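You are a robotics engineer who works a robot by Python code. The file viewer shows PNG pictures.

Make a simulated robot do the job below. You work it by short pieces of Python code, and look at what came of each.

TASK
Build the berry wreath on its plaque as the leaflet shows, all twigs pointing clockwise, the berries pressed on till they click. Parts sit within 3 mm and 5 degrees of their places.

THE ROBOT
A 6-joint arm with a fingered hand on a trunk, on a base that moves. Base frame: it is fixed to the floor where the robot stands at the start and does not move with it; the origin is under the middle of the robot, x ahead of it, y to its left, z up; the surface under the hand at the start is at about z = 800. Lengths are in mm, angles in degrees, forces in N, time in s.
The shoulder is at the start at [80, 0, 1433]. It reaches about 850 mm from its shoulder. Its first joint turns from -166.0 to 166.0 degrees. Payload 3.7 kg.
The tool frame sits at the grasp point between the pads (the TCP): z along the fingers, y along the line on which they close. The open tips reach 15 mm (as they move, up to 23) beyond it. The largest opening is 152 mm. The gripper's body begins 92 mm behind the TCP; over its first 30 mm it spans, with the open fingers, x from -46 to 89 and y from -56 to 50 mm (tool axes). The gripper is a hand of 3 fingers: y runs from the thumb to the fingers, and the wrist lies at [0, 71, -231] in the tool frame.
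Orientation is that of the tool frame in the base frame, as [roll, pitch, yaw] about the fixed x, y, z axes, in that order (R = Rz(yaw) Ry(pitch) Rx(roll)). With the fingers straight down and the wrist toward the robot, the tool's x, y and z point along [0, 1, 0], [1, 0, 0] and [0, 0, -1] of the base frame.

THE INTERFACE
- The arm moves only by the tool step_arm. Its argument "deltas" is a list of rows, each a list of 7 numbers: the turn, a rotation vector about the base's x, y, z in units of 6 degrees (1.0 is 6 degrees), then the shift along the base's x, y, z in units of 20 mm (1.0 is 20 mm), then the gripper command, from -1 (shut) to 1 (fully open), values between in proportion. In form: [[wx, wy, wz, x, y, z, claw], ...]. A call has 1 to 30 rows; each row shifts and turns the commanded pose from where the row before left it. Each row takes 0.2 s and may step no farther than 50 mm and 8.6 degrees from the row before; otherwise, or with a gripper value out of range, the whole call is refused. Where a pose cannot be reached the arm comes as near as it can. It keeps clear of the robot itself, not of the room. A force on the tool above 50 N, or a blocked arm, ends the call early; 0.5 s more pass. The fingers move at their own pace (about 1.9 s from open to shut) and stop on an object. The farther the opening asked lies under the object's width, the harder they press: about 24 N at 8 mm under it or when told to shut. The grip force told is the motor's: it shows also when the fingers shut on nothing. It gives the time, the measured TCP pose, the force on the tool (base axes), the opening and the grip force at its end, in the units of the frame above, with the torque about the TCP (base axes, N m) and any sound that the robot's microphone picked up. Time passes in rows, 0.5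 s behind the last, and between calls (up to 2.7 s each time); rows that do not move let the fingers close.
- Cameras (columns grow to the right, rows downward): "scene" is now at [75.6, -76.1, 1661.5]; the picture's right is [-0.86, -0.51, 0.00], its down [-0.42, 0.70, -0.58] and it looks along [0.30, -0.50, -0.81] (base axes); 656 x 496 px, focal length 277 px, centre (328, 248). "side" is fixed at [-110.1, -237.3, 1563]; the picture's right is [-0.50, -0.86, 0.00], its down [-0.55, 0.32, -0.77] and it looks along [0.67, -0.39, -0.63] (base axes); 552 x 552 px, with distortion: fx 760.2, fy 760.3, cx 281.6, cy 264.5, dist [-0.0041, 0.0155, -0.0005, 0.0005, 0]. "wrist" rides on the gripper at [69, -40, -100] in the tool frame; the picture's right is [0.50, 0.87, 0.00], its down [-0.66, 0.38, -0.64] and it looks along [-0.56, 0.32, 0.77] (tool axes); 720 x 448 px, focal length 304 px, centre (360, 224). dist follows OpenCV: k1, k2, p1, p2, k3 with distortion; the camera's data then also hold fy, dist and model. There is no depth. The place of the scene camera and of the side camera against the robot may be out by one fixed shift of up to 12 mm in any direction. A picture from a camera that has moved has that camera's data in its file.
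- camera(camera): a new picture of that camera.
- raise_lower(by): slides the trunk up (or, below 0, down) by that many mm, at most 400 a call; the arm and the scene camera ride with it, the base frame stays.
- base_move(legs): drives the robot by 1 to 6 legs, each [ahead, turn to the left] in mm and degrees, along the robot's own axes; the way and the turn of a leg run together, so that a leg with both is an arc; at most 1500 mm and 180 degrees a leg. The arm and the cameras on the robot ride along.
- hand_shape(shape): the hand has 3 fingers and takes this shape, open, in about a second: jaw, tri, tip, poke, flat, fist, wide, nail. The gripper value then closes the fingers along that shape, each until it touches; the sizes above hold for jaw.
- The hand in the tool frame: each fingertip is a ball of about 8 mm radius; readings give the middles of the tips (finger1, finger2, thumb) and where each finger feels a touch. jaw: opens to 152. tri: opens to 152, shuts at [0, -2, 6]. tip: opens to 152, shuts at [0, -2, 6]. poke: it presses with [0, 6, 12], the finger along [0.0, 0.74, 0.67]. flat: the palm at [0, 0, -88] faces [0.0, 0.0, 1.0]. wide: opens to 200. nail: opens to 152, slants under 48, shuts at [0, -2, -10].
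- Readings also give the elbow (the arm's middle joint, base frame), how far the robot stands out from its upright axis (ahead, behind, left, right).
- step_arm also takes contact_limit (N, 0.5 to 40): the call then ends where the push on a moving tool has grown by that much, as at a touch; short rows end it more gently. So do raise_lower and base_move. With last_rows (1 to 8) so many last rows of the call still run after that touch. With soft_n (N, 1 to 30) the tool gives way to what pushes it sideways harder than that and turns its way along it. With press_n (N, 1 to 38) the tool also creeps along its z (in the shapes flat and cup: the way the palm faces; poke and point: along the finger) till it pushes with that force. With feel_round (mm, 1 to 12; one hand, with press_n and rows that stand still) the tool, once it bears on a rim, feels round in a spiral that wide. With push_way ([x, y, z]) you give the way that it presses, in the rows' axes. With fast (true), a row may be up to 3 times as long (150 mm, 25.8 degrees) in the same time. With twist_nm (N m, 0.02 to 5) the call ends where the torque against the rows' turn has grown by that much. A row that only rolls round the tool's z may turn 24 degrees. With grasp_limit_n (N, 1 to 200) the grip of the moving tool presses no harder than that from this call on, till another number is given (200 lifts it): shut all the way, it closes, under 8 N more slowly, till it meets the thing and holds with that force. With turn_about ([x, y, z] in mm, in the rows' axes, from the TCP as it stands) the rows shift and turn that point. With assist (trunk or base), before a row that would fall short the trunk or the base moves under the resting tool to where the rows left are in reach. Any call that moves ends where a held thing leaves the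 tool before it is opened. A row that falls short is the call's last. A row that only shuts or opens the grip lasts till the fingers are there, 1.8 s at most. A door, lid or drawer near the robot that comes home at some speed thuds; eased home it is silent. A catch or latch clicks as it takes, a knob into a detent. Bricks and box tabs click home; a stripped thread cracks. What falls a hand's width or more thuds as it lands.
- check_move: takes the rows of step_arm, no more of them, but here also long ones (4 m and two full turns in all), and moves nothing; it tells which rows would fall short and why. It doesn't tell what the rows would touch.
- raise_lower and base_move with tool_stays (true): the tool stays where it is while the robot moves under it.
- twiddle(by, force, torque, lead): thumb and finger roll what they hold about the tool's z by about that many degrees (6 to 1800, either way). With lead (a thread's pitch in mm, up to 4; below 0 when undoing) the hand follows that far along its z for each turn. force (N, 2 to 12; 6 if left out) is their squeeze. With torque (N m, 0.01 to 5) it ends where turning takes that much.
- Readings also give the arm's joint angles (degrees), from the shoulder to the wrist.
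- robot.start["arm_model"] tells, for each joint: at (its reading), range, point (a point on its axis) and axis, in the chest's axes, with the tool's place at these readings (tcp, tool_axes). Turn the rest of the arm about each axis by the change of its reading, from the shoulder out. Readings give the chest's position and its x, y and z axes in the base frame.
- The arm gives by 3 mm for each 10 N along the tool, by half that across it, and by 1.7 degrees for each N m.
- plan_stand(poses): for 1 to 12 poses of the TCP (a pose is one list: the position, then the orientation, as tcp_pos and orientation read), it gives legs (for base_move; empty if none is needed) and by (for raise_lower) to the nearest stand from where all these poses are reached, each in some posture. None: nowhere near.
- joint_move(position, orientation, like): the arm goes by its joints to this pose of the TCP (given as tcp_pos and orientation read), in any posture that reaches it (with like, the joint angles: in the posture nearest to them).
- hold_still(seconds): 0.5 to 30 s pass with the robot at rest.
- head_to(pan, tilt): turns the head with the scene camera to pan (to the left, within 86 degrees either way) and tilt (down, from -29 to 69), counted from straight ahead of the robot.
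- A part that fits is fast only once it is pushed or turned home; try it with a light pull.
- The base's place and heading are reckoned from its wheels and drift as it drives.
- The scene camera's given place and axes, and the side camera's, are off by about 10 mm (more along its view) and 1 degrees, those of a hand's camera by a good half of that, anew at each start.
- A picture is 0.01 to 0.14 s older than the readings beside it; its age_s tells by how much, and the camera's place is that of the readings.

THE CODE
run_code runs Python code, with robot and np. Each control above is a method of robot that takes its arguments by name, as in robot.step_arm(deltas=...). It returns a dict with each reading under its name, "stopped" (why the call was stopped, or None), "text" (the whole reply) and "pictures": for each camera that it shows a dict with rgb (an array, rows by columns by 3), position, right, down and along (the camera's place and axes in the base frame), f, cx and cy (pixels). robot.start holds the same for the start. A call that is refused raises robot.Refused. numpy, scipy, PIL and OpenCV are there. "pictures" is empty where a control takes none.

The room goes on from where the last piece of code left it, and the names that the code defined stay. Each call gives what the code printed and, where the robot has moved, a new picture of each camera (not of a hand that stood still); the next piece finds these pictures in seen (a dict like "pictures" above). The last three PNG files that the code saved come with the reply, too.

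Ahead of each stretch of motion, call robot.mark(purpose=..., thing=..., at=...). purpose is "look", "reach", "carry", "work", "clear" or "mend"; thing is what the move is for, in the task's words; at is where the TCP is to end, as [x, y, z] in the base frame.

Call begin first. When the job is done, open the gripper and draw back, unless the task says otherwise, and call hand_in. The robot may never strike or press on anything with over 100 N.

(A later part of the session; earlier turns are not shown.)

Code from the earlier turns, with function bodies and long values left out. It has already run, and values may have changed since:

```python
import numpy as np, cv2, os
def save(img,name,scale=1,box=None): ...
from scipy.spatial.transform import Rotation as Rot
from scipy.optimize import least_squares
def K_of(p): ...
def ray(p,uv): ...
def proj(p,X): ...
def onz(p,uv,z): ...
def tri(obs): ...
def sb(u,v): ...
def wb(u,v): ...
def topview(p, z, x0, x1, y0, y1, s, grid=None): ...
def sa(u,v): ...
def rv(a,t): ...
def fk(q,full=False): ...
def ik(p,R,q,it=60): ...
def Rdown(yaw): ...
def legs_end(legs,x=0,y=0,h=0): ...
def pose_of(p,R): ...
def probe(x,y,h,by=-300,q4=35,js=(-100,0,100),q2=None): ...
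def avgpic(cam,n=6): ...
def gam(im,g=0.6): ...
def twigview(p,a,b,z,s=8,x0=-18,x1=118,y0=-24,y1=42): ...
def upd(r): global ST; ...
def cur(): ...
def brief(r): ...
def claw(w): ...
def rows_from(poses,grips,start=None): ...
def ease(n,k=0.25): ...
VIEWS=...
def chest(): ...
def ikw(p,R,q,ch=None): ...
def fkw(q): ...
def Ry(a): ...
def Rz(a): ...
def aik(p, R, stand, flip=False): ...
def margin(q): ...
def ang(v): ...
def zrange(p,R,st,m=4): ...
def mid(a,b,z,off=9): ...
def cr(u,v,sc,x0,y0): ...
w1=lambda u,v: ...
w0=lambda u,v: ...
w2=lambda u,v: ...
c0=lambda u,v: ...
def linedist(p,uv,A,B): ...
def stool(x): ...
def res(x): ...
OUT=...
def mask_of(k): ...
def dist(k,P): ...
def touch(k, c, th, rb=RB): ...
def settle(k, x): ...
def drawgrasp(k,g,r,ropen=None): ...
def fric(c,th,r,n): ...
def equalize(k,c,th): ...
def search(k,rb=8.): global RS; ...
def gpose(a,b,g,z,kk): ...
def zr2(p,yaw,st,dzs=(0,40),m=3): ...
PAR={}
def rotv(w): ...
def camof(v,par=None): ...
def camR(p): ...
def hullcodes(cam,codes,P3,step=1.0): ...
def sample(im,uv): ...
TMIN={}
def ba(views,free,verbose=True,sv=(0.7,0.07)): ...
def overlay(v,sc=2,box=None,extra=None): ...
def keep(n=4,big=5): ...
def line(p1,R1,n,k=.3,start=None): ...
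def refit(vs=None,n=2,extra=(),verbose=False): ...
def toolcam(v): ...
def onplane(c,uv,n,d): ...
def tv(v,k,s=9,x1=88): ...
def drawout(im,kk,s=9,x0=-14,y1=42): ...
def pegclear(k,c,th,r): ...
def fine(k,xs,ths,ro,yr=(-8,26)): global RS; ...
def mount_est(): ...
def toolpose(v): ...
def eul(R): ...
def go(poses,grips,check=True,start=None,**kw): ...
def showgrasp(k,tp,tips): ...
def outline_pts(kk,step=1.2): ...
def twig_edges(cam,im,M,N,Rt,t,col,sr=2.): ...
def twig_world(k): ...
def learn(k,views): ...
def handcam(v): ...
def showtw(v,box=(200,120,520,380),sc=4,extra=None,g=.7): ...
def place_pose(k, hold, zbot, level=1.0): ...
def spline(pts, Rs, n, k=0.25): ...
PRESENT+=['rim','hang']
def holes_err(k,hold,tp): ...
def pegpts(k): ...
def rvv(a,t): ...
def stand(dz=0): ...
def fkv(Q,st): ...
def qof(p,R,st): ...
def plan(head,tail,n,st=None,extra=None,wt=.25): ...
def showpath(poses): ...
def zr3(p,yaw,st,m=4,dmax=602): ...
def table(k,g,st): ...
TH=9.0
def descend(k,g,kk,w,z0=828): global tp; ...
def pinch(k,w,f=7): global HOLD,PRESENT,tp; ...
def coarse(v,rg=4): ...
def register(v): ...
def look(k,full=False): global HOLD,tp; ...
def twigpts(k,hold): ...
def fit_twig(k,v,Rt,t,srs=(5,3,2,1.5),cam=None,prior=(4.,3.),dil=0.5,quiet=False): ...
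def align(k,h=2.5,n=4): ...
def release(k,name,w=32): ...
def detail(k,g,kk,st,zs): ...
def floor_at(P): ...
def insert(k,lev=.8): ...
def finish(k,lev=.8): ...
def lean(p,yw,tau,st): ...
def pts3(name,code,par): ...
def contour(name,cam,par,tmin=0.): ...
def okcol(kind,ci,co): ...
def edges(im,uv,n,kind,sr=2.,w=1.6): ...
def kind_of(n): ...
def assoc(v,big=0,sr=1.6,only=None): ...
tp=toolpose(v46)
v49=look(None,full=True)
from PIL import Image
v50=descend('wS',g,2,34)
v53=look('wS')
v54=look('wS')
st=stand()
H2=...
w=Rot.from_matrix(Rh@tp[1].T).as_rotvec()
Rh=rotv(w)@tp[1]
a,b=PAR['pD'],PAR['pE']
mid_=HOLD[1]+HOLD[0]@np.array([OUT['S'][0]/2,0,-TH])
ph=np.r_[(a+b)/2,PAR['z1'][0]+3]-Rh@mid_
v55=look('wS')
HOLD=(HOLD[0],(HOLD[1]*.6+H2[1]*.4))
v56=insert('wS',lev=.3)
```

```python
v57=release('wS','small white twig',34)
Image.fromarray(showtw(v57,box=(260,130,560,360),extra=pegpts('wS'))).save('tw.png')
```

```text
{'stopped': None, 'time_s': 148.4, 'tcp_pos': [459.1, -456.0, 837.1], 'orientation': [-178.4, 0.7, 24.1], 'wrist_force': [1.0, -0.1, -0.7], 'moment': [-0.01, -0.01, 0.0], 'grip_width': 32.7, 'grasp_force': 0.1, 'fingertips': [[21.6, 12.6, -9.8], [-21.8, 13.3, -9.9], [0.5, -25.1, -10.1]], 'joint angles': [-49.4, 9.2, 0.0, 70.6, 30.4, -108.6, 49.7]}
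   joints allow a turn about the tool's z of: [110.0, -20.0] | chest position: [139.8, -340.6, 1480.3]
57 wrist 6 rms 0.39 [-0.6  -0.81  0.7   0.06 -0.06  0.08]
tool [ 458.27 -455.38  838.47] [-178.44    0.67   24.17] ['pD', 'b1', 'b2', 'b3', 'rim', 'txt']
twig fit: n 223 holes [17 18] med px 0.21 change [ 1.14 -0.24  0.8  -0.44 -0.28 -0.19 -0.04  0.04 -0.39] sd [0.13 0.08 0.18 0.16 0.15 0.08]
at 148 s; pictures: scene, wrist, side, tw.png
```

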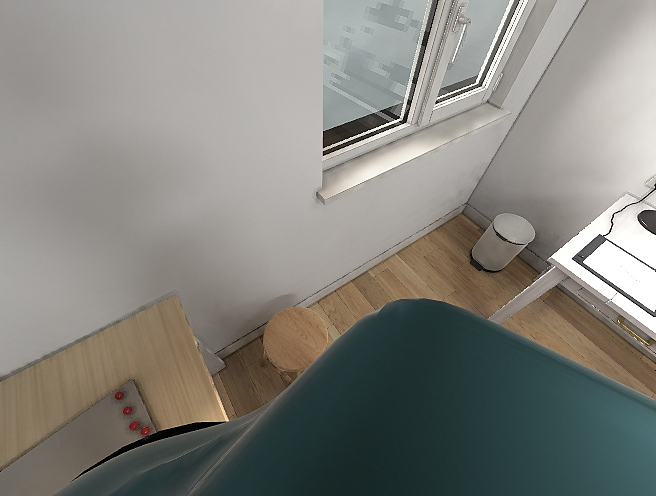

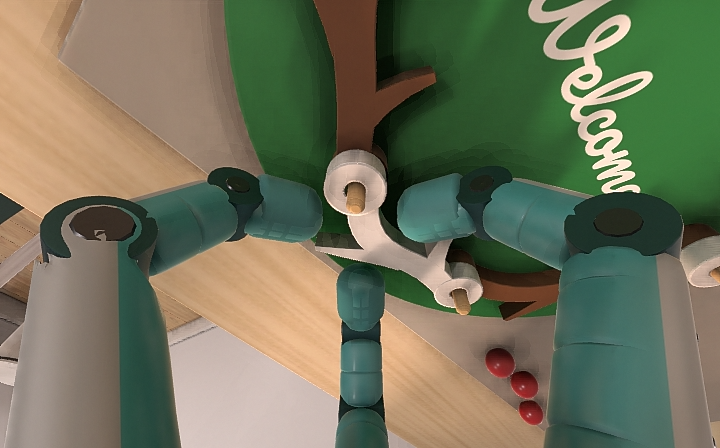

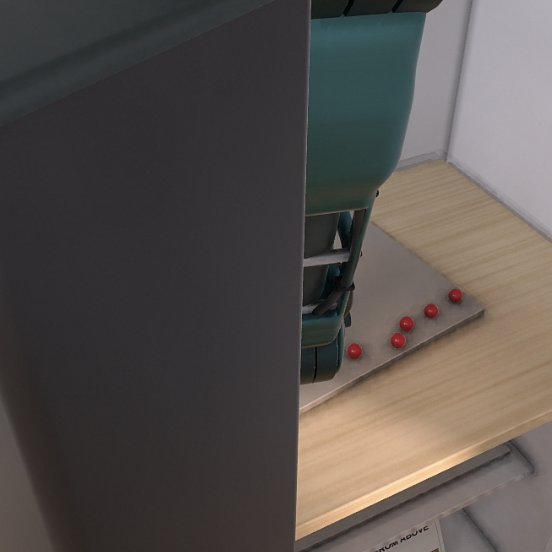

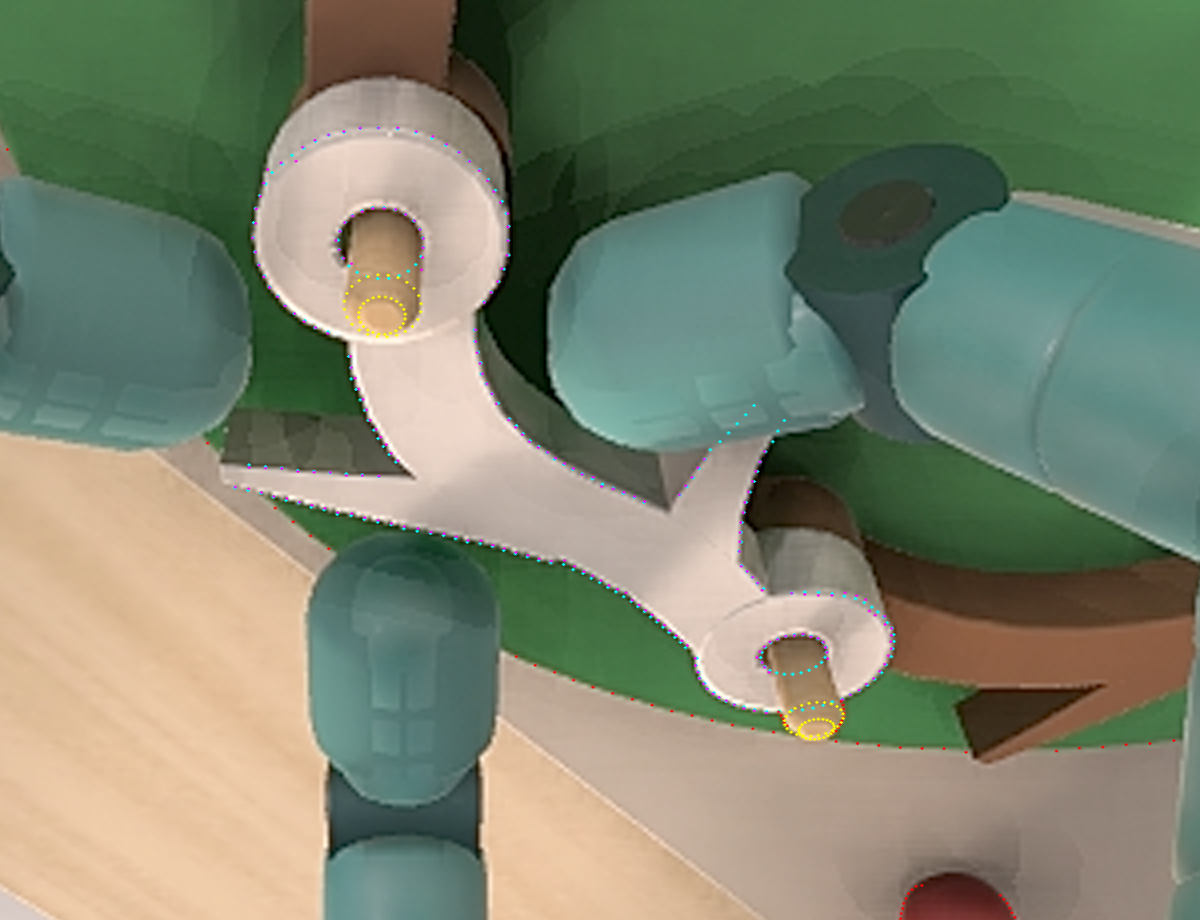

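```python
refit();tp=toolpose(v57);print(tp[0])
st=stand()
def yawranges(p,zs,stz,m=5,dmax=598):
    ok=[]
    for y in range(-180,180,5):
        a=[aik(np.r_[p[:2],z],Rdown(y),(*st[:3],stz)) for z in zs]
        if all(margin(x[0])>=m and x[1]<=dmax and x[2][2]>930 for x in a): ok.append(y)
    out=[];
    for y in ok:
        if out and y-out[-1][1]==5: out[-1][1]=y
        else: out.append([y,y])
    return out
for stz in (1300,1340,1380,1420,1480):
    print('trunk',stz)
    for n in ['b%d'%i for i in range(1,7)]: print('   ',n,PAR[n],yawranges(PAR[n],(812,850),stz))
    for n in 'ABCDEF': print('   ',n,yawranges(PAR['p'+n],(845,885),stz))
print({k:v for k,v in PAR.items() if not k.startswith('v')})
```

```text
[ 458.32 -455.4   838.48]
trunk 1300
    b1 [ 455.98 -635.8 ] [[-180, -145], [-110, -55], [160, 175]]
    b2 [ 459.4  -682.85] [[-180, -150], [-120, -60], [150, 175]]
    b3 [ 445.79 -745.83] [[-180, -155], [-125, -60], [140, 175]]
    b4 [ 466.26 -776.52] [[-180, -155], [-125, -50], [130, 175]]
    b5 [ 469.67 -823.38] [[-180, -160], [-130, -40], [115, 175]]
    b6 [ 477.56 -875.2 ] [[-180, -160], [-135, -75], [140, 175]]
    A [[-170, -105], [-75, -15]]
    B [[-180, -115], [-85, -20]]
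    C [[-175, -125], [-90, -40]]
    D [[-160, -125], [-90, -55]]
    E [[-145, -110], [-75, -40]]
    F [[-145, -100], [-70, -25]]
trunk 1340
    b1 [ 455.98 -635.8 ] [[-180, -140], [-115, -45], [150, 175]]
    b2 [ 459.4  -682.85] [[-180, -145], [-120, -45], [140, 175]]
    b3 [ 445.79 -745.83] [[-180, -155], [-125, -50], [130, 175]]
    b4 [ 466.26 -776.52] [[-180, -155], [-125, -40], [115, 175]]
    b5 [ 469.67 -823.38] [[-180, -155], [-130, -50], [125, 175]]
    b6 [ 477.56 -875.2 ] [[-180, -160], [-135, -90], [160, 175]]
    A [[-180, -105], [-75, -5]]
    B [[-180, -115], [-85, -10], [170, 175]]
    C [[-180, -125], [-95, -30], [170, 175]]
    D [[-175, -120], [-90, -40]]
    E [[-160, -110], [-80, -30]]
    F [[-155, -100], [-70, -10]]
trunk 1380
    b1 [ 455.98 -635.8 ] [[-180, -140], [-115, -35], [140, 175]]
    b2 [ 459.4  -682.85] [[-180, -145], [-120, -35], [130, 175]]
    b3 [ 445.79 -745.83] [[-180, -155], [-130, -35], [115, 175]]
    b4 [ 466.26 -776.52] [[-180, -155], [-130, -35], [115, 175]]
    b5 [ 469.67 -823.38] [[-180, -155], [-130, -70], [145, 175]]
    b6 [ 477.56 -875.2 ] [[-175, -155], [-135, -120]]
    A [[-180, -105], [-80, 10], [170, 175]]
    B [[-180, -115], [-85, 5], [155, 175]]
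    C [[-180, -120], [-95, -20], [160, 175]]
    D [[-180, -120], [-95, -30], [175, 175]]
    E [[-170, -105], [-80, -15]]
    F [[-170, -100], [-70, 0]]
trunk 1420
    b1 [ 455.98 -635.8 ] [[-180, -140], [-115, -20], [125, 175]]
    b2 [ 459.4  -682.85] [[-180, -145], [-120, -20], [115, 175]]
    b3 [ 445.79 -745.83] [[-180, -150], [-130, -30], [110, 175]]
    b4 [ 466.26 -776.52] [[-180, -150], [-130, -60], [140, 175]]
    b5 [ 469.67 -823.38] [[-180, -155], [-135, -95], [170, 175]]
    b6 [ 477.56 -875.2 ] []
    A [[-180, -105], [-80, 20], [160, 175]]
    B [[-180, -110], [-85, 0], [160, 175]]
    C [[-180, -120], [-95, -5], [145, 175]]
    D [[-180, -120], [-95, -15], [165, 175]]
    E [[-180, -105], [-80, -5]]
    F [[-180, -95], [-70, 10]]
trunk 1480
    b1 [ 455.98 -635.8 ] [[-180, -140], [-120, -5], [110, 175]]
    b2 [ 459.4  -682.85] [[-180, -145], [-125, -40], [135, 175]]
    b3 [ 445.79 -745.83] [[-180, -150], [-130, -75], [155, 175]]
    b4 [ 466.26 -776.52] [[-170, -150], [-130, -115]]
    b5 [ 469.67 -823.38] []
    b6 [ 477.56 -875.2 ] []
    A [[-160, -100], [-80, -20]]
    B [[-160, -110], [-90, -40]]
    C [[-180, -120], [-100, -5], [150, 175]]
    D [[-180, -115], [-95, 0], [145, 175]]
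    E [[-180, -105], [-85, 10], [160, 175]]
    F [[-180, -95], [-75, 35], [155, 175]]
{'pA': array([ 626.1 , -424.85]), 'pB': array([ 631.06, -493.72]), 'pC': array([ 566.1 , -548.54]), 'pD': array([ 476.27, -504.94]), 'pE': array([ 471.32, -436.03]), 'pF': array([ 536.12, -381.21]), 'bS_a': array([ 601.25, -635.88]), 'bS_b': array([ 606.28, -704.86]), 'bM_a': array([ 685.46, -621.94]), 'bM_b': array([ 691.54, -706.69]), 'bL_a': array([ 525.47, -766.33]), 'bL_b': array([ 532.8 , -866.01]), 'wS_a': array([ 516.55, -642.02]), 'wS_b': array([ 521.54, -710.97]), 'wM_a': array([ 692.11, -760.47]), 'wM_b': array([ 698.19, -845.22]), 'wL_a': array([ 610.26, -760.3 ]), 'wL_b': array([ 617.47, -859.91]), 'b1': array([ 455.98, -635.8 ]), 'b2': array([ 459.4 , -682.85]), 'b3': array([ 445.79, -745.83]), 'b4': array([ 466.26, -776.52]), 'b5': array([ 469.67, -823.38]), 'b6': array([ 477.56, -875.2 ]), 'z0': array([829.8]), 'z1': array([857.34]), 'rp': array([3.05]), 'zt': array([821.]), 'rh': array([3.53]), 'zb': array([819.7]), 'rb': array([10.03]), 'mount': array([ 0.34, -3.35,  3.96,  0.25, -0.1 ,  0.38]), 'side': array([-7.39,  9.57,  4.09,  0.29,  0.46, -0.1 ]), 'e0': array([-2.46,  0.41, -0.37]), 'e2': array([ 2.01,  2.41, -0.12]), 'rim': array([ 551.31, -464.92,  121.61,  811.86]), 'hang': array([ 682.22, -455.63,  819.12,    6.59]), 'txt': array([ 548.05, -460.42,    0.08,  830.2 ,   -0.31,    0.01])}
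at 148 s; pictures: none, as the robot has not moved
```

```python
for v in VIEWS:
    s=v.get('st',{})
    if s.get('touch') and s.get('fingertips'):
        out=[]
        for t_,f_ in zip(s['touch'],s['fingertips']):
            if t_ is None or len(t_)!=3: out.append(None);continue
            f_=np.array(f_);t_=np.array(t_,float);u=-f_[:2]/np.linalg.norm(f_[:2]);d=t_-f_
            out.append([round(float(x),1) for x in (d[:2]@u,d[0]*-u[1]+d[1]*u[0],d[2])])
        print(v['id'],s.get('shape'),s['grip_width'],s['grasp_force'],s['wrist_force'][2],out)
print([(v['id'],v['st'].get('shape'),v['st'].get('grip_width')) for v in VIEWS if 'st' in v])
save(gam(v57['pic']['rgb'],.7),'f.png',4,(200,150,520,400))
```

```text
10 nail 33.6 0.0 2.6 [[0.3, -0.5, 9.0], [0.9, -0.5, 7.8], [-0.1, 0.8, 8.0]]
11 nail 19.4 6.1 4.3 [[1.8, -0.9, 6.2], [4.2, 1.0, 3.9], [-0.4, -0.6, 7.1]]
12 nail 16.2 8.7 0.5 [[5.7, -4.8, 3.8], [6.1, 2.1, 2.1], [5.1, 1.7, 0.4]]
13 nail 16.3 7.8 -0.5 [[5.2, -4.1, 3.8], [6.4, 1.6, 1.9], [5.1, 2.7, 0.0]]
14 nail 17.1 7.6 0.1 [[5.6, -4.6, 2.7], [6.1, 1.9, 1.9], [5.9, 1.5, 0.4]]
18 nail 19.5 7.0 1.9 [[6.1, -2.6, 4.8], [3.9, 2.7, 6.4], [3.6, -1.9, 3.3]]
19 nail 18.9 6.8 0.3 [[7.3, -2.7, 4.9], [6.2, 3.1, 4.4], [4.9, -2.0, 2.6]]
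20 nail 18.6 7.1 0.2 [[7.0, -2.4, 3.7], [6.3, 2.9, 5.7], [2.7, -1.5, 0.6]]
21 nail 18.7 7.2 -0.6 [[6.8, -2.8, 4.8], [6.7, 3.4, 6.1], [4.3, -1.2, 1.4]]
26 nail 18.7 4.4 5.7 [[2.2, -1.4, 5.4], [3.2, 0.5, 4.5], [5.2, 2.7, 1.6]]
27 nail 20.1 6.8 0.5 [[4.3, -2.4, 2.2], [6.1, -0.8, 0.3], [6.7, 4.7, 2.4]]
28 nail 19.3 7.1 0.2 [[4.7, -3.6, 1.0], [6.1, -1.4, 2.0], [6.7, 4.0, 3.5]]
29 nail 19.9 6.8 -0.4 [[4.8, -2.3, 3.0], [6.6, -2.7, 2.3], [6.8, 4.3, 2.9]]
30 nail 19.9 7.3 -0.6 [[5.3, -3.4, 1.9], [5.5, -0.3, 1.1], [6.9, 4.2, 1.8]]
35 nail 19.4 4.6 2.2 [[4.4, -1.3, 4.0], [3.3, 1.7, 2.7], [3.9, -4.4, 3.6]]
36 nail 19.7 7.0 -0.3 [[4.4, -3.7, 3.5], [6.0, 4.4, 5.4], [4.4, -4.3, 3.0]]
37 nail 19.7 7.3 0.1 [[6.5, -3.0, 3.7], [5.5, 3.8, 5.0], [4.2, -5.3, 1.0]]
38 nail 20.2 7.4 0.1 [[7.0, -1.9, 3.4], [5.4, 4.2, 3.3], [4.4, -4.6, 2.4]]
44 nail 18.1 7.5 1.9 [[4.6, -2.1, 4.1], [5.9, 4.7, 4.0], [3.8, -0.2, 1.6]]
45 nail 17.5 6.9 0.0 [[6.5, -3.0, 4.7], [6.0, 4.5, 5.1], [5.6, -1.4, 2.2]]
46 nail 17.5 7.1 0.2 [[6.1, -2.7, 4.3], [6.3, 5.3, 4.2], [5.7, -1.3, 1.9]]
47 nail 17.5 6.5 0.2 [[6.2, -3.5, 4.2], [5.9, 5.1, 4.7], [5.2, -0.9, 2.6]]
51 nail 17.3 0.0 2.1 [[3.3, -0.7, 4.1], [3.8, 0.7, 4.6], [3.9, -2.4, 4.8]]
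52 nail 16.8 7.4 3.8 [[6.3, -2.5, 5.5], [6.3, 2.5, 4.8], [6.8, -5.3, 5.5]]
53 nail 16.7 6.5 0.0 [[5.5, -1.4, 3.7], [6.8, 3.5, 4.8], [6.5, -4.8, 4.9]]
54 nail 15.4 6.6 -0.8 [[5.7, -2.3, 4.6], [6.5, 3.4, 5.4], [6.0, -3.8, 2.9]]
55 nail 15.4 6.7 -0.4 [[5.5, -2.2, 5.2], [6.3, 4.5, 5.3], [5.5, -5.1, 3.2]]
56 nail 16.1 7.4 -0.2 [[6.3, -2.4, 6.0], [5.8, 4.1, 5.7], [7.1, -5.5, 2.9]]
[(0, 'jaw', 151.8), (1, 'nail', 129.2), (2, 'nail', 123.0), (3, 'nail', 123.0), (4, 'nail', 123.0), (6, 'nail', 123.0), (7, 'nail', 43.4), (8, 'nail', 33.2), (9, 'nail', 33.2), (10, 'nail', 33.6), (11, 'nail', 19.4), (12, 'nail', 16.2), (13, 'nail', 16.3), (14, 'nail', 17.1), (15, 'nail', 31.2), (16, 'nail', 34.4), (17, 'nail', 34.4), (18, 'nail', 19.5), (19, 'nail', 18.9), (20, 'nail', 18.6), (21, 'nail', 18.7), (22, 'nail', 33.8), (23, 'nail', 36.5), (24, 'nail', 36.5), (25, 'nail', 36.5), (26, 'nail', 18.7), (27, 'nail', 20.1), (28, 'nail', 19.3), (29, 'nail', 19.9), (30, 'nail', 19.9), (31, 'nail', 32.8), (32, 'nail', 35.9), (33, 'nail', 35.9), (34, 'nail', 36.0), (35, 'nail', 19.4), (36, 'nail', 19.7), (37, 'nail', 19.7), (38, 'nail', 20.2), (39, 'nail', 31.9), (40, 'nail', 35.6), (41, 'nail', 35.6), (42, 'nail', 35.6), (43, 'nail', 35.6), (44, 'nail', 18.1), (45, 'nail', 17.5), (46, 'nail', 17.5), (47, 'nail', 17.5), (48, 'nail', 32.6), (49, 'nail', 32.6), (50, 'nail', 32.7), (51, 'nail', 17.3), (52, 'nail', 16.8), (53, 'nail', 16.7), (54, 'nail', 15.4), (55, 'nail', 15.4), (56, 'nail', 16.1), (57, 'nail', 32.7)]
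at 148 s; pictures: f.png
```

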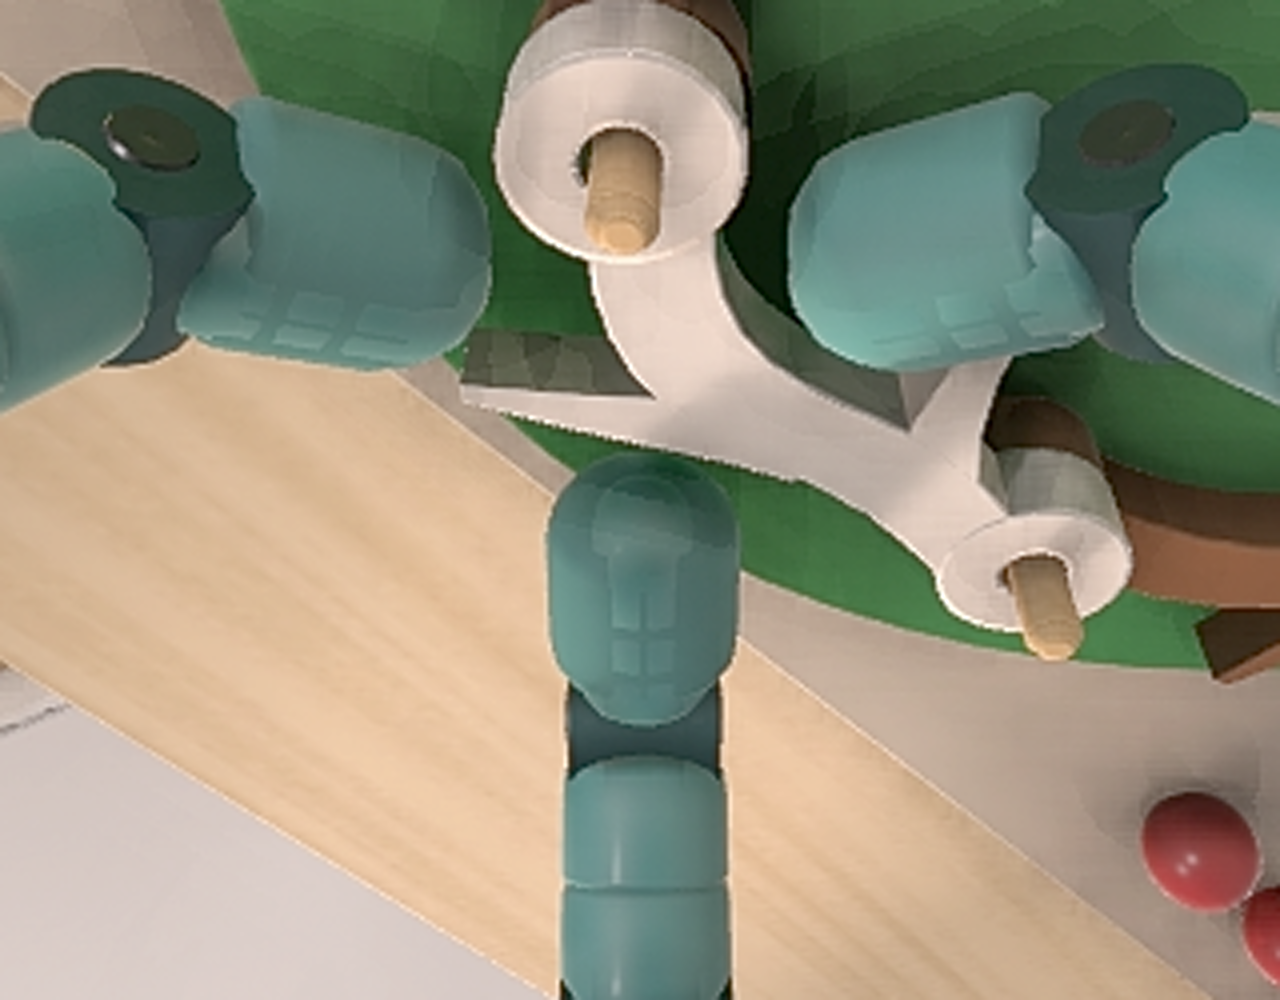

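```python
for g_ in 'ABCDEF': TMIN['p'+g_]=.75
pb=np.r_[PAR['b1'],902.];Rb=Rdown(-90)
head=[(tp[0]+[0,0,z],tp[1]) for z in (0,7,19)]
poses,mt=plan(head,[(pb,Rb),(pb,Rb)],15);poses=poses[:-1];showpath(poses)
```

```text
rows 19 max turn 8.9 step 15.7 tilt nan length 216 q min [ -49.37    1.65   70.15   29.65 -113.22   49.5 ] max [-22.45   9.33  94.32  36.64 -68.5  130.07] clear -2.0 ymax -377 xmax 563 elbow 1140
    [ 458. -455.  845.] [-178.    1.   24.]
    [ 460. -461.  872.] [-179.   -0.   20.]
    [ 462. -480.  886.] [179.  -1.   8.]
    [ 462. -505.  892.] [177.  -0.  -8.]
    [ 462. -532.  895.] [177.   0. -25.]
    [ 461. -559.  897.] [176.   0. -43.]
    [ 459. -586.  899.] [177.  -0. -60.]
    [ 458. -611.  900.] [178.  -0. -75.]
    [ 456. -630.  902.] [179.  -0. -87.]
    [ 456. -636.  902.] [-180.   -0.  -90.]
at 148 s; pictures: none, as the robot has not moved
```

```python
poses,mt=plan(head,[(pb,Rb),(pb,Rb)],17);poses=poses[:-1]
robot.mark(purpose='reach',thing='first berry',at=[float(pb[0]),float(pb[1]),812])
r=go(poses,claw(34),start=tp)
r=upd(robot.raise_lower(by=-66));brief(r)
v58=look(None)
Image.fromarray(overlay(v58,2,(0,0,720,448))).save('ov.png')
```

```text
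rows 21 max turn 7.8 step 15.4 tilt nan length 217 q min [ -49.37    1.65   70.15   29.65 -113.24   49.5 ] max [-22.45   9.33  94.32  37.17 -68.5  130.07] clear -2.0 ymax -377 xmax 563 elbow 1140
{'stopped': None, 'time_s': 152.9, 'tcp_pos': [455.3, -635.4, 901.3], 'orientation': [179.9, 0.1, -90.0], 'wrist_force': [0.8, 0.5, 0.3], 'moment': [-0.01, 0.01, 0.0], 'grip_width': 32.7, 'grasp_force': 0.0, 'fingertips': [[21.6, 12.6, -9.8], [-21.8, 13.3, -9.9], [0.5, -25.1, -10.1]], 'joint angles': [-22.2, 1.6, 0.0, 94.7, 29.6, -69.0, 130.1]}
   joints allow a turn about the tool's z of: [30.0, -80.0] | chest position: [139.8, -340.6, 1480.3]
{'stopped': None, 'time_s': 154.2, 'tcp_pos': [455.5, -635.5, 836.5], 'orientation': [179.9, 0.0, -89.9], 'wrist_force': [-0.5, 0.2, -0.7], 'moment': [-0.03, 0.01, 0.02], 'grip_width': 32.7, 'grasp_force': 0.0, 'fingertips': [[21.6, 12.6, -9.8], [-21.8, 13.3, -9.9], [0.5, -25.1, -10.1]], 'joint angles': [-22.3, 1.6, 0.0, 94.9, 29.5, -69.1, 130.2]}
   chest position: [141.7, -340.4, 1413.7]
58 wrist 4 rms 0.29 [-0.47 -0.24  0.11 -0.01 -0.   -0.07]
tool [ 455.25 -635.77  836.92] [179.79   0.   -89.92] ['pC', 'b1', 'b2', 'rim']
at 154 s; pictures: scene, wrist, side, ov.png
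```

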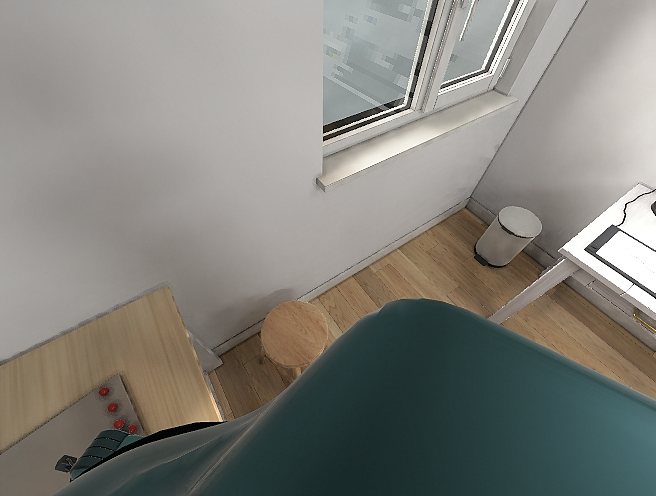

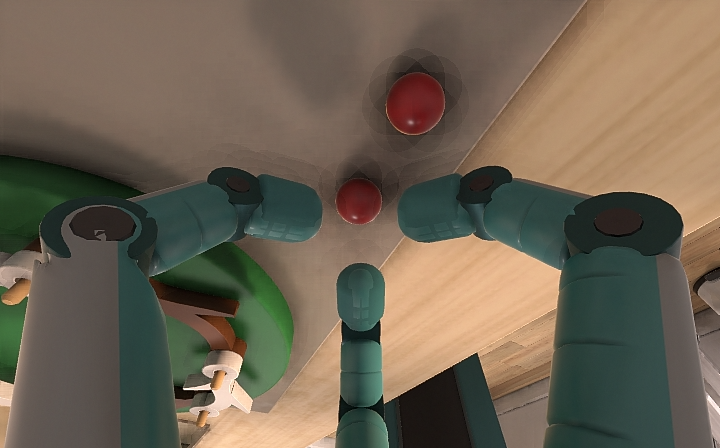

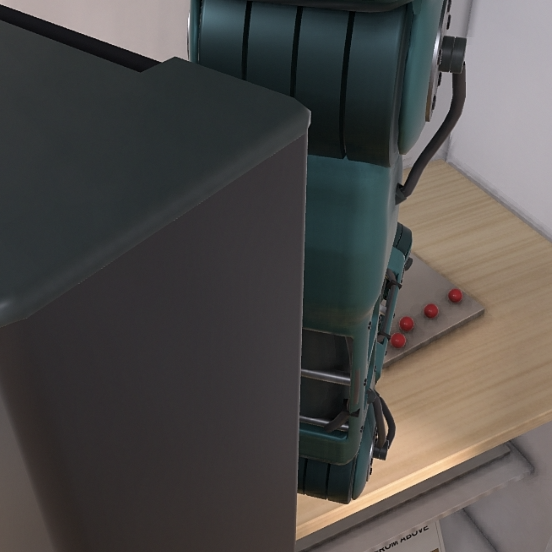

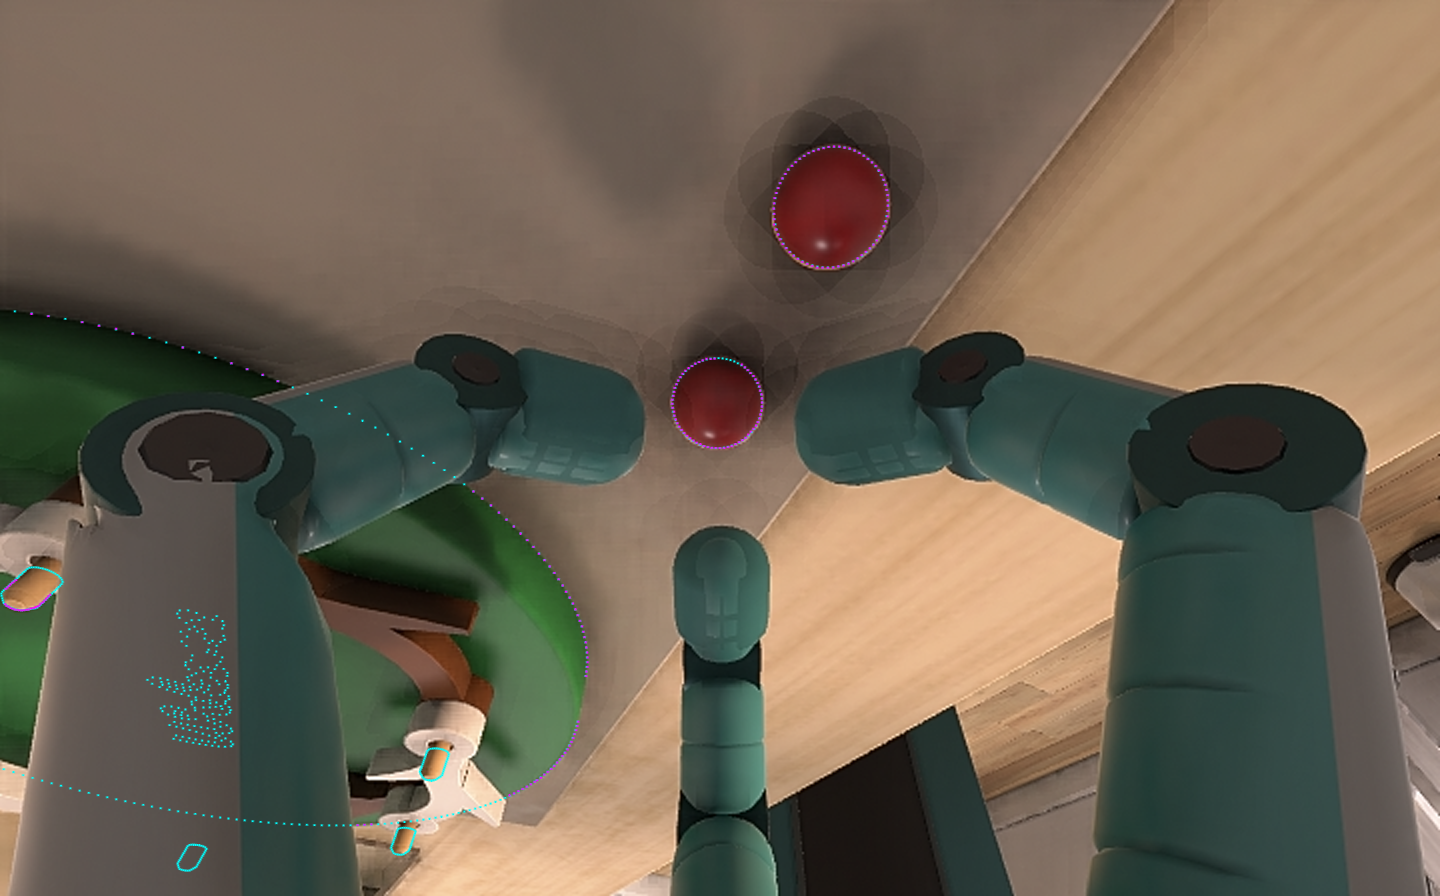

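```python
def bcont(cam,c,R_=None,n=120):
    R_=PAR['rb'][0] if R_ is None else R_
    w=c-cam['position'];D=np.linalg.norm(w);w=w/D;a=np.cross(w,cam['down']);a/=np.linalg.norm(a);b=np.cross(w,a);s_=R_/D
    t=np.linspace(0,2*np.pi,n,endpoint=False);P3=c+R_*(np.sqrt(1-s_*s_)*(np.cos(t)[:,None]*a+np.sin(t)[:,None]*b)-s_*w)
    uv=proj(cam,P3);nn=uv-proj(cam,c[None])[0];return uv,nn/np.linalg.norm(nn,axis=1)[:,None]
def bedges(im,uv,n,sr):
    ts=np.arange(-sr-2,sr+2.01,.2);prof=sample(im,uv[:,None]+ts[None,:,None]*n[:,None]);Rr,G,B=prof[...,0],prof[...,1],prof[...,2]
    red=(Rr>2.2*G)&(Rr>2.*B)&(Rr>22);x=uv.copy();ok=np.zeros(len(uv),bool);teal=ok.copy()
    for i in range(len(uv)):
        idx=np.nonzero(red[i,:-1]&~red[i,1:])[0];idx=[j for j in idx if 9<=j<len(ts)-11 and red[i,j-6:j].all() and not red[i,j+2:j+9].any()]
        if not idx: continue
        j=min(idx,key=lambda j:abs(ts[j]));ci=prof[i,j-7:j-3].mean(0);co=prof[i,j+7:j+11].mean(0);d=co-ci
        if np.linalg.norm(d)<18: continue
        f=(prof[i,j-5:j+9]-ci)@d/(d@d);k=np.nonzero((f[:-1]<.5)&(f[1:]>=.5))[0]
        if not len(k): continue
        k=k[0];x[i]=uv[i]+n[i]*(ts[j-5+k]+.2*(.5-f[k])/(f[k+1]-f[k]));ok[i]=True;teal[i]=(co[1]>1.15*co[0])&(co[2]>.8*co[1])
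    return x,ok,teal
def fit_berry(v,c,cam=None,srs=(6,3,1.5),zprior=None,quiet=False,held=False):
    cam=handcam(v) if cam is None else cam;c=np.array(c,float)
    for sr in srs:
        uv,n=bcont(cam,c);x,ok,teal=bedges(v['imf'],uv,n,sr)
        if held: ok&=~(teal&(np.abs(n[:,0])>.45))
        def res(c_):
            u_,_=bcont(cam,c_);r_=((u_-x)*n).sum(1)[ok]/.25
            return r_ if zprior is None else np.r_[r_,[(c_[2]-zprior[0])/zprior[1]/2]*4]
        s_=least_squares(res,c,loss='cauchy',f_scale=max(1,sr/1.5));c=s_.x
    v['tw']=(x[ok],bcont(cam,c)[0])
    if not quiet: print('berry',c,'n',ok.sum(),'med px %.2f'%(np.median(np.abs(s_.fun))*.25),'sd',np.sqrt(np.diag(np.linalg.inv(s_.jac.T@s_.jac))))
    return c
def bworld(k): return np.r_[PAR[k],PAR['zb']]
for v,k in ((v58,'b1'),(v58,'b2'),(v49,'b2'),(v50,'b2'),(v53,'b1'),(v53,'b2')):
    c=fit_berry(v,bworld(k),cam=camof(v),quiet=True);c2=fit_berry(v,bworld(k),cam=camof(v),zprior=(819.7,.02),quiet=True);print(v['id'],k,c-bworld(k),c2-bworld(k),len(v['tw'][0]))
print(np.mean([np.mean(v['st']['fingertips'],0) for v in VIEWS if v.get('st',{}).get('shape')=='nail' and 30<v['st']['grip_width']<40],0))
```

```text
58 b1 [-0.39  0.7  -1.34] [ 0.02 -0.06 -0.01] 99
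58 b2 [-0.22  0.17 -0.77] [-0.03  0.03 -0.01] 107
49 b2 [-0.14  0.47 -0.83] [ 0.08 -0.07 -0.01] 106
50 b2 [-0.61  1.55 -1.94] [ 0.13  0.04 -0.  ] 48
53 b1 [-0.16  0.83 -1.26] [ 0.06 -0.06 -0.01] 119
53 b2 [-0.18  0.65 -1.72] [ 0.13 -0.14 -0.01] 120
[  0.07   0.06 -10.  ]
at 154 s; pictures: none, as the robot has not moved
```

```python
RB=9.93
_b0=bcont
def bcont(cam,c,R_=None,n=120): return _b0(cam,c,RB if R_ is None else R_,n)
def bdown(k,v,zg=812.3,w=31):
    c=fit_berry(v,bworld(k),cam=camof(v),zprior=(819.7,.05));Rg=Rdown(eul(tp[1])[2])
    zs=tp[0][2]+(zg-tp[0][2])*np.array([.12,.38,.66,.88,1.]);f=[.6,.9,1,1,1]
    r=go([(np.r_[tp[0][:2]+(c[:2]-tp[0][:2])*f_,z],Rg) for z,f_ in zip(zs,f)],claw(w),start=tp)
    v=look(None);ct=fit_berry(v,tp[1].T@(c-tp[0]),zprior=((tp[1].T@(c-tp[0]))[2],.4));return v,ct
v59,ct=bdown('b1',v58,w=34)
Image.fromarray(showtw(v59,box=(260,150,460,330),sc=5)).save('tw.png')
```

```text
berry [ 456.05 -635.91  819.68] n 106 med px 0.16 sd [0.03 0.04 0.05]
{'stopped': None, 'time_s': 155.5, 'tcp_pos': [456.8, -635.1, 811.7], 'orientation': [179.9, 0.0, -89.9], 'wrist_force': [0.0, 0.2, -0.5], 'moment': [-0.02, -0.02, -0.05], 'grip_width': 32.7, 'grasp_force': 0.0, 'fingertips': [[21.6, 12.6, -9.8], [-21.8, 13.3, -9.9], [0.5, -25.1, -10.1]], 'joint angles': [-22.4, 2.1, 0.0, 88.8, 30.7, -64.3, 127.2]}
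   joints allow a turn about the tool's z of: [30.0, -100.0] | chest position: [141.7, -340.4, 1413.7]
59 wrist 2 rms 0.41 [ 0.11 -1.25 -0.18  0.01 -0.02 -0.1 ]
tool [ 456.1  -636.34  811.76] [179.81   0.12 -89.94] ['b2', 'rim']
berry [-0.69  0.27 -7.37] n 95 med px 0.17 sd [0.11 0.07 0.15]
at 156 s; pictures: scene, wrist, side, tw.png
```

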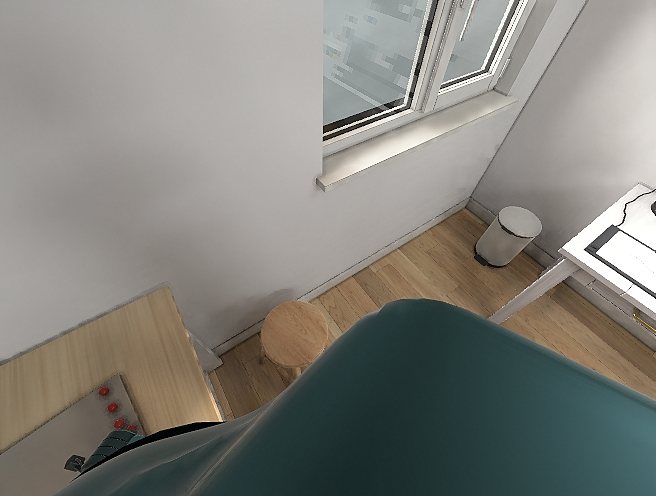

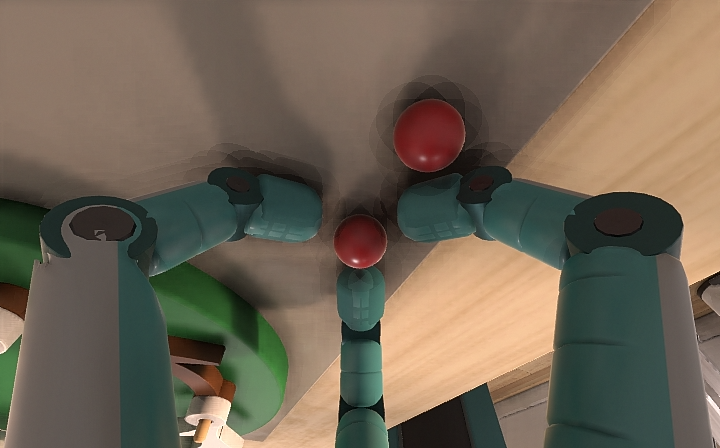

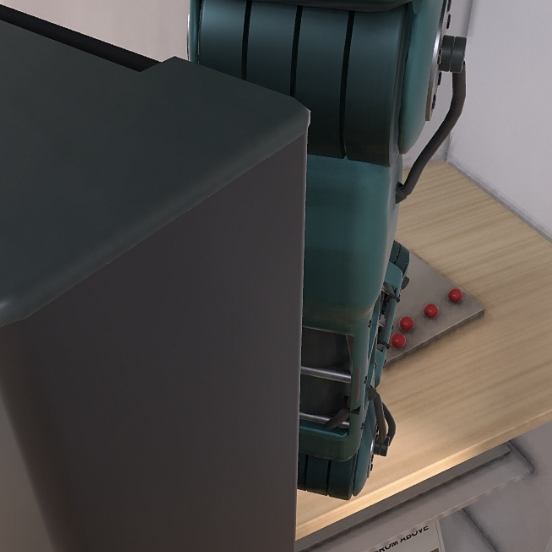

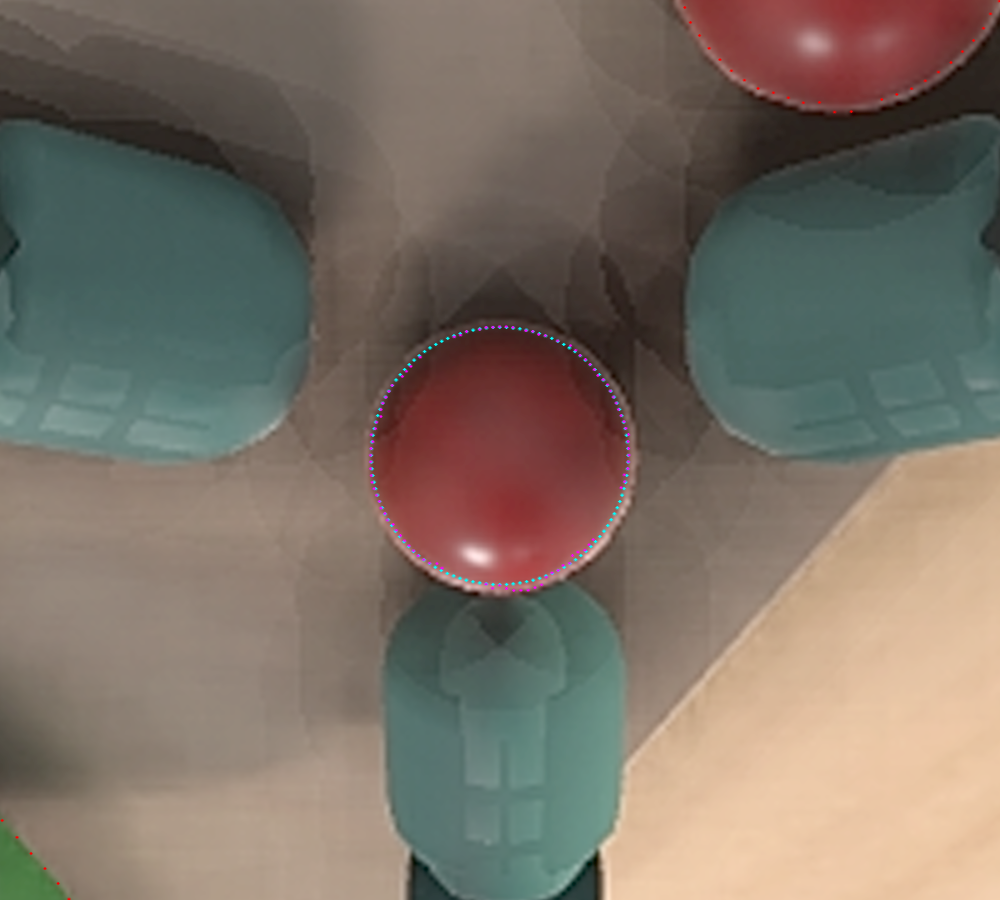

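```python
def bgrip(k,ct,f=7):
    global PRESENT,BH
    r=upd(robot.step_arm(deltas=[[0,0,0,0,0,0,-1]]*3,grasp_limit_n=f));brief(r)
    PRESENT=[n for n in PRESENT if n!=k]
    v=look(None);BH=fit_berry(v,ct,zprior=((tp[1].T@(bworld(k)-tp[0]))[2],.4),held=True);return v
v60=bgrip('b1',ct)
Image.fromarray(showtw(v60,box=(260,150,460,330),sc=5)).save('tw.png')
```

```text
{'stopped': None, 'time_s': 157.1, 'tcp_pos': [456.7, -634.9, 811.8], 'orientation': [179.9, 0.0, -89.9], 'wrist_force': [0.9, 0.4, -0.6], 'moment': [-0.01, 0.03, 0.01], 'grip_width': 17.2, 'grasp_force': 7.2, 'fingertips': [[14.3, 8.2, -11.0], [-14.0, 7.6, -9.7], [0.3, -16.2, -11.6]], 'joint angles': [-22.4, 2.1, 0.0, 88.9, 30.7, -64.4, 127.2]}
   mean force: [-0.16, 0.16, 0.1] | touch: [[8.9, 4.8, -10.3], [-7.7, 5.1, -9.0], [0.8, -9.9, -10.4]] | joints allow a turn about the tool's z of: [30.0, -100.0] | chest position: [141.6, -340.3, 1413.7]
60 wrist 2 rms 0.27 [ 0.17 -1.22 -0.49  0.   -0.01 -0.11]
tool [ 455.99 -636.07  811.56] [179.82   0.13 -89.95] ['b2', 'rim']
berry [ 0.54  0.05 -8.43] n 47 med px 0.18 sd [0.2  0.09 0.25]
at 157 s; pictures: scene, wrist, side, tw.png
```

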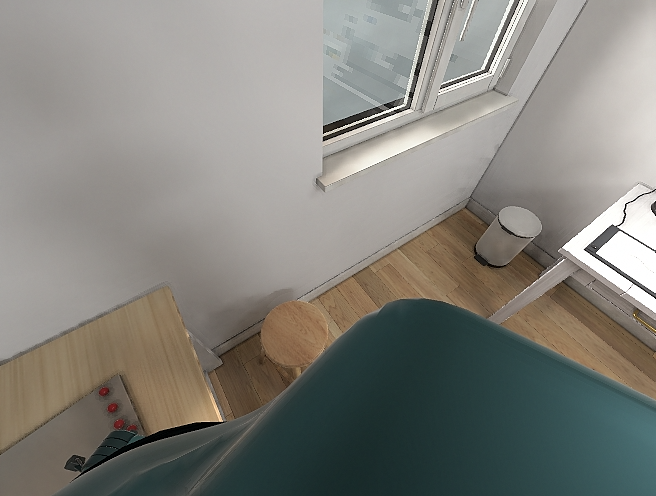

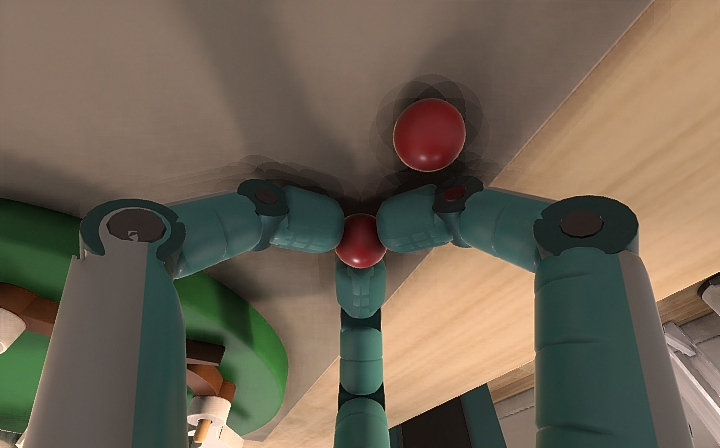

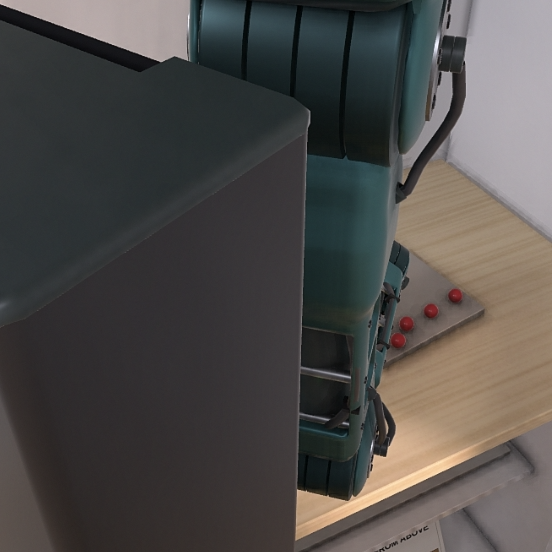

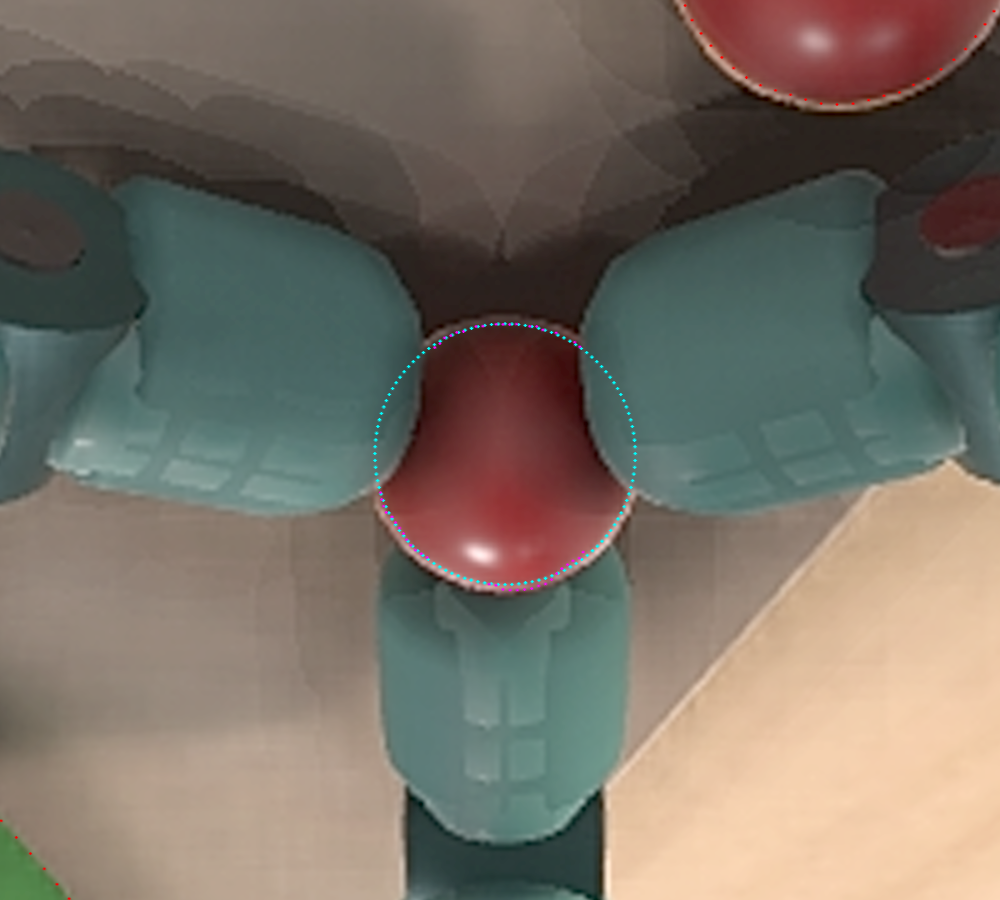

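```python
def bcarry(peg,yaw,name,n=9,f=14,h=11):
    global BH
    Rp=Rdown(yaw);pp=np.r_[PAR['p'+peg],PAR['z1'][0]+h+7.7]-Rp@BH
    head=[(tp[0]+[0,0,z],tp[1]) for z in (0,6,17,34)];tail=[(pp+[0,0,z],Rp) for z in (13,4,0)]
    poses,mt=plan(head,tail,n,extra=np.array([[0,0,4.]]));assert mt<8.5
    return poses,pp
poses,pp=bcarry('F',-62,'first berry',n=11);showpath(poses)
```

```text
rows 17 max turn 3.0 step 27.7 tilt nan length 335 q min [-68.27  -0.97  88.81  18.63 -78.29 127.02] max [-22.16   1.96 110.2   30.85 -64.37 151.47] clear -2.6 ymax -341 xmax 620 elbow 1072
    [ 456. -636.  818.] [180.   0. -90.]
    [ 456. -636.  846.] [180.   0. -90.]
    [ 468. -608.  880.] [-180.    0.  -87.]
    [ 483. -562.  891.] [180.   0. -82.]
    [ 500. -510.  893.] [179.   1. -76.]
    [ 515. -457.  893.] [179.   1. -70.]
    [ 528. -410.  889.] [180.   0. -65.]
    [ 536. -381.  881.] [-180.   -0.  -62.]
    [ 536. -381.  868.] [-180.   -0.  -62.]
    [ 536. -381.  868.] [-180.   -0.  -62.]
at 157 s; pictures: none, as the robot has not moved
```

```python
def berr(peg):
    w=tp[0]+tp[1]@BH;e=np.r_[w[:2]-PAR['p'+peg],w[2]-7.7-PAR['z1'][0]];print('berry-peg dx,dy, bottom over tip',e.round(2),'centre z %.2f'%w[2]);return e
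def blook(peg,sd=.5):
    global BH
    v=look(None);BH=fit_berry(v,BH,zprior=(BH[2],sd),held=True,srs=(4,2.5,1.5));berr(peg);return v
def pegring(peg):
    t=np.linspace(0,2*np.pi,40,endpoint=False);c=np.c_[np.cos(t),np.sin(t)]
    return np.vstack([np.c_[PAR['p'+peg]+r_*c,np.full(40,z)] for r_,z in ((1.8,PAR['z1'][0]),(3.05,PAR['z0'][0]+18))])
robot.mark(purpose='carry',thing='first berry',at=[float(pp[0]),float(pp[1]),855])
r=go(poses,-1,start=tp,grasp_limit_n=14)
v61=blook('F')
Image.fromarray(showtw(v61,box=(260,130,460,310),sc=5,extra=pegring('F'))).save('tw.png')
```

```text
{'stopped': None, 'time_s': 161.0, 'tcp_pos': [536.6, -381.6, 867.5], 'orientation': [-180.0, 0.1, -62.2], 'wrist_force': [0.0, 0.7, -0.3], 'moment': [0.0, 0.0, -0.02], 'grip_width': 16.0, 'grasp_force': 13.6, 'fingertips': [[13.7, 7.9, -10.5], [-12.5, 7.7, -11.3], [0.3, -16.2, -11.6]], 'joint angles': [-68.3, 0.9, 0.0, 102.3, 18.8, -67.7, 150.7]}
   touch: [[9.1, 4.5, -10.5], [-8.1, 5.0, -9.5], [-0.2, -10.0, -10.4]] | joints allow a turn about the tool's z of: [10.0, -80.0] | chest position: [141.7, -340.4, 1413.7]
61 wrist 2 rms 0.19 [-0.09 -0.04  0.9  -0.02 -0.01  0.01]
tool [ 535.97 -380.86  867.77] [-179.97    0.02  -62.19] ['rim', 'txt']
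berry [-0.15  0.42 -8.12] n 54 med px 0.41 sd [0.22 0.14 0.25]
berry-peg dx,dy, bottom over tip [-0.6   0.29 10.85] centre z 875.89
at 161 s; pictures: scene, wrist, side, tw.png
```

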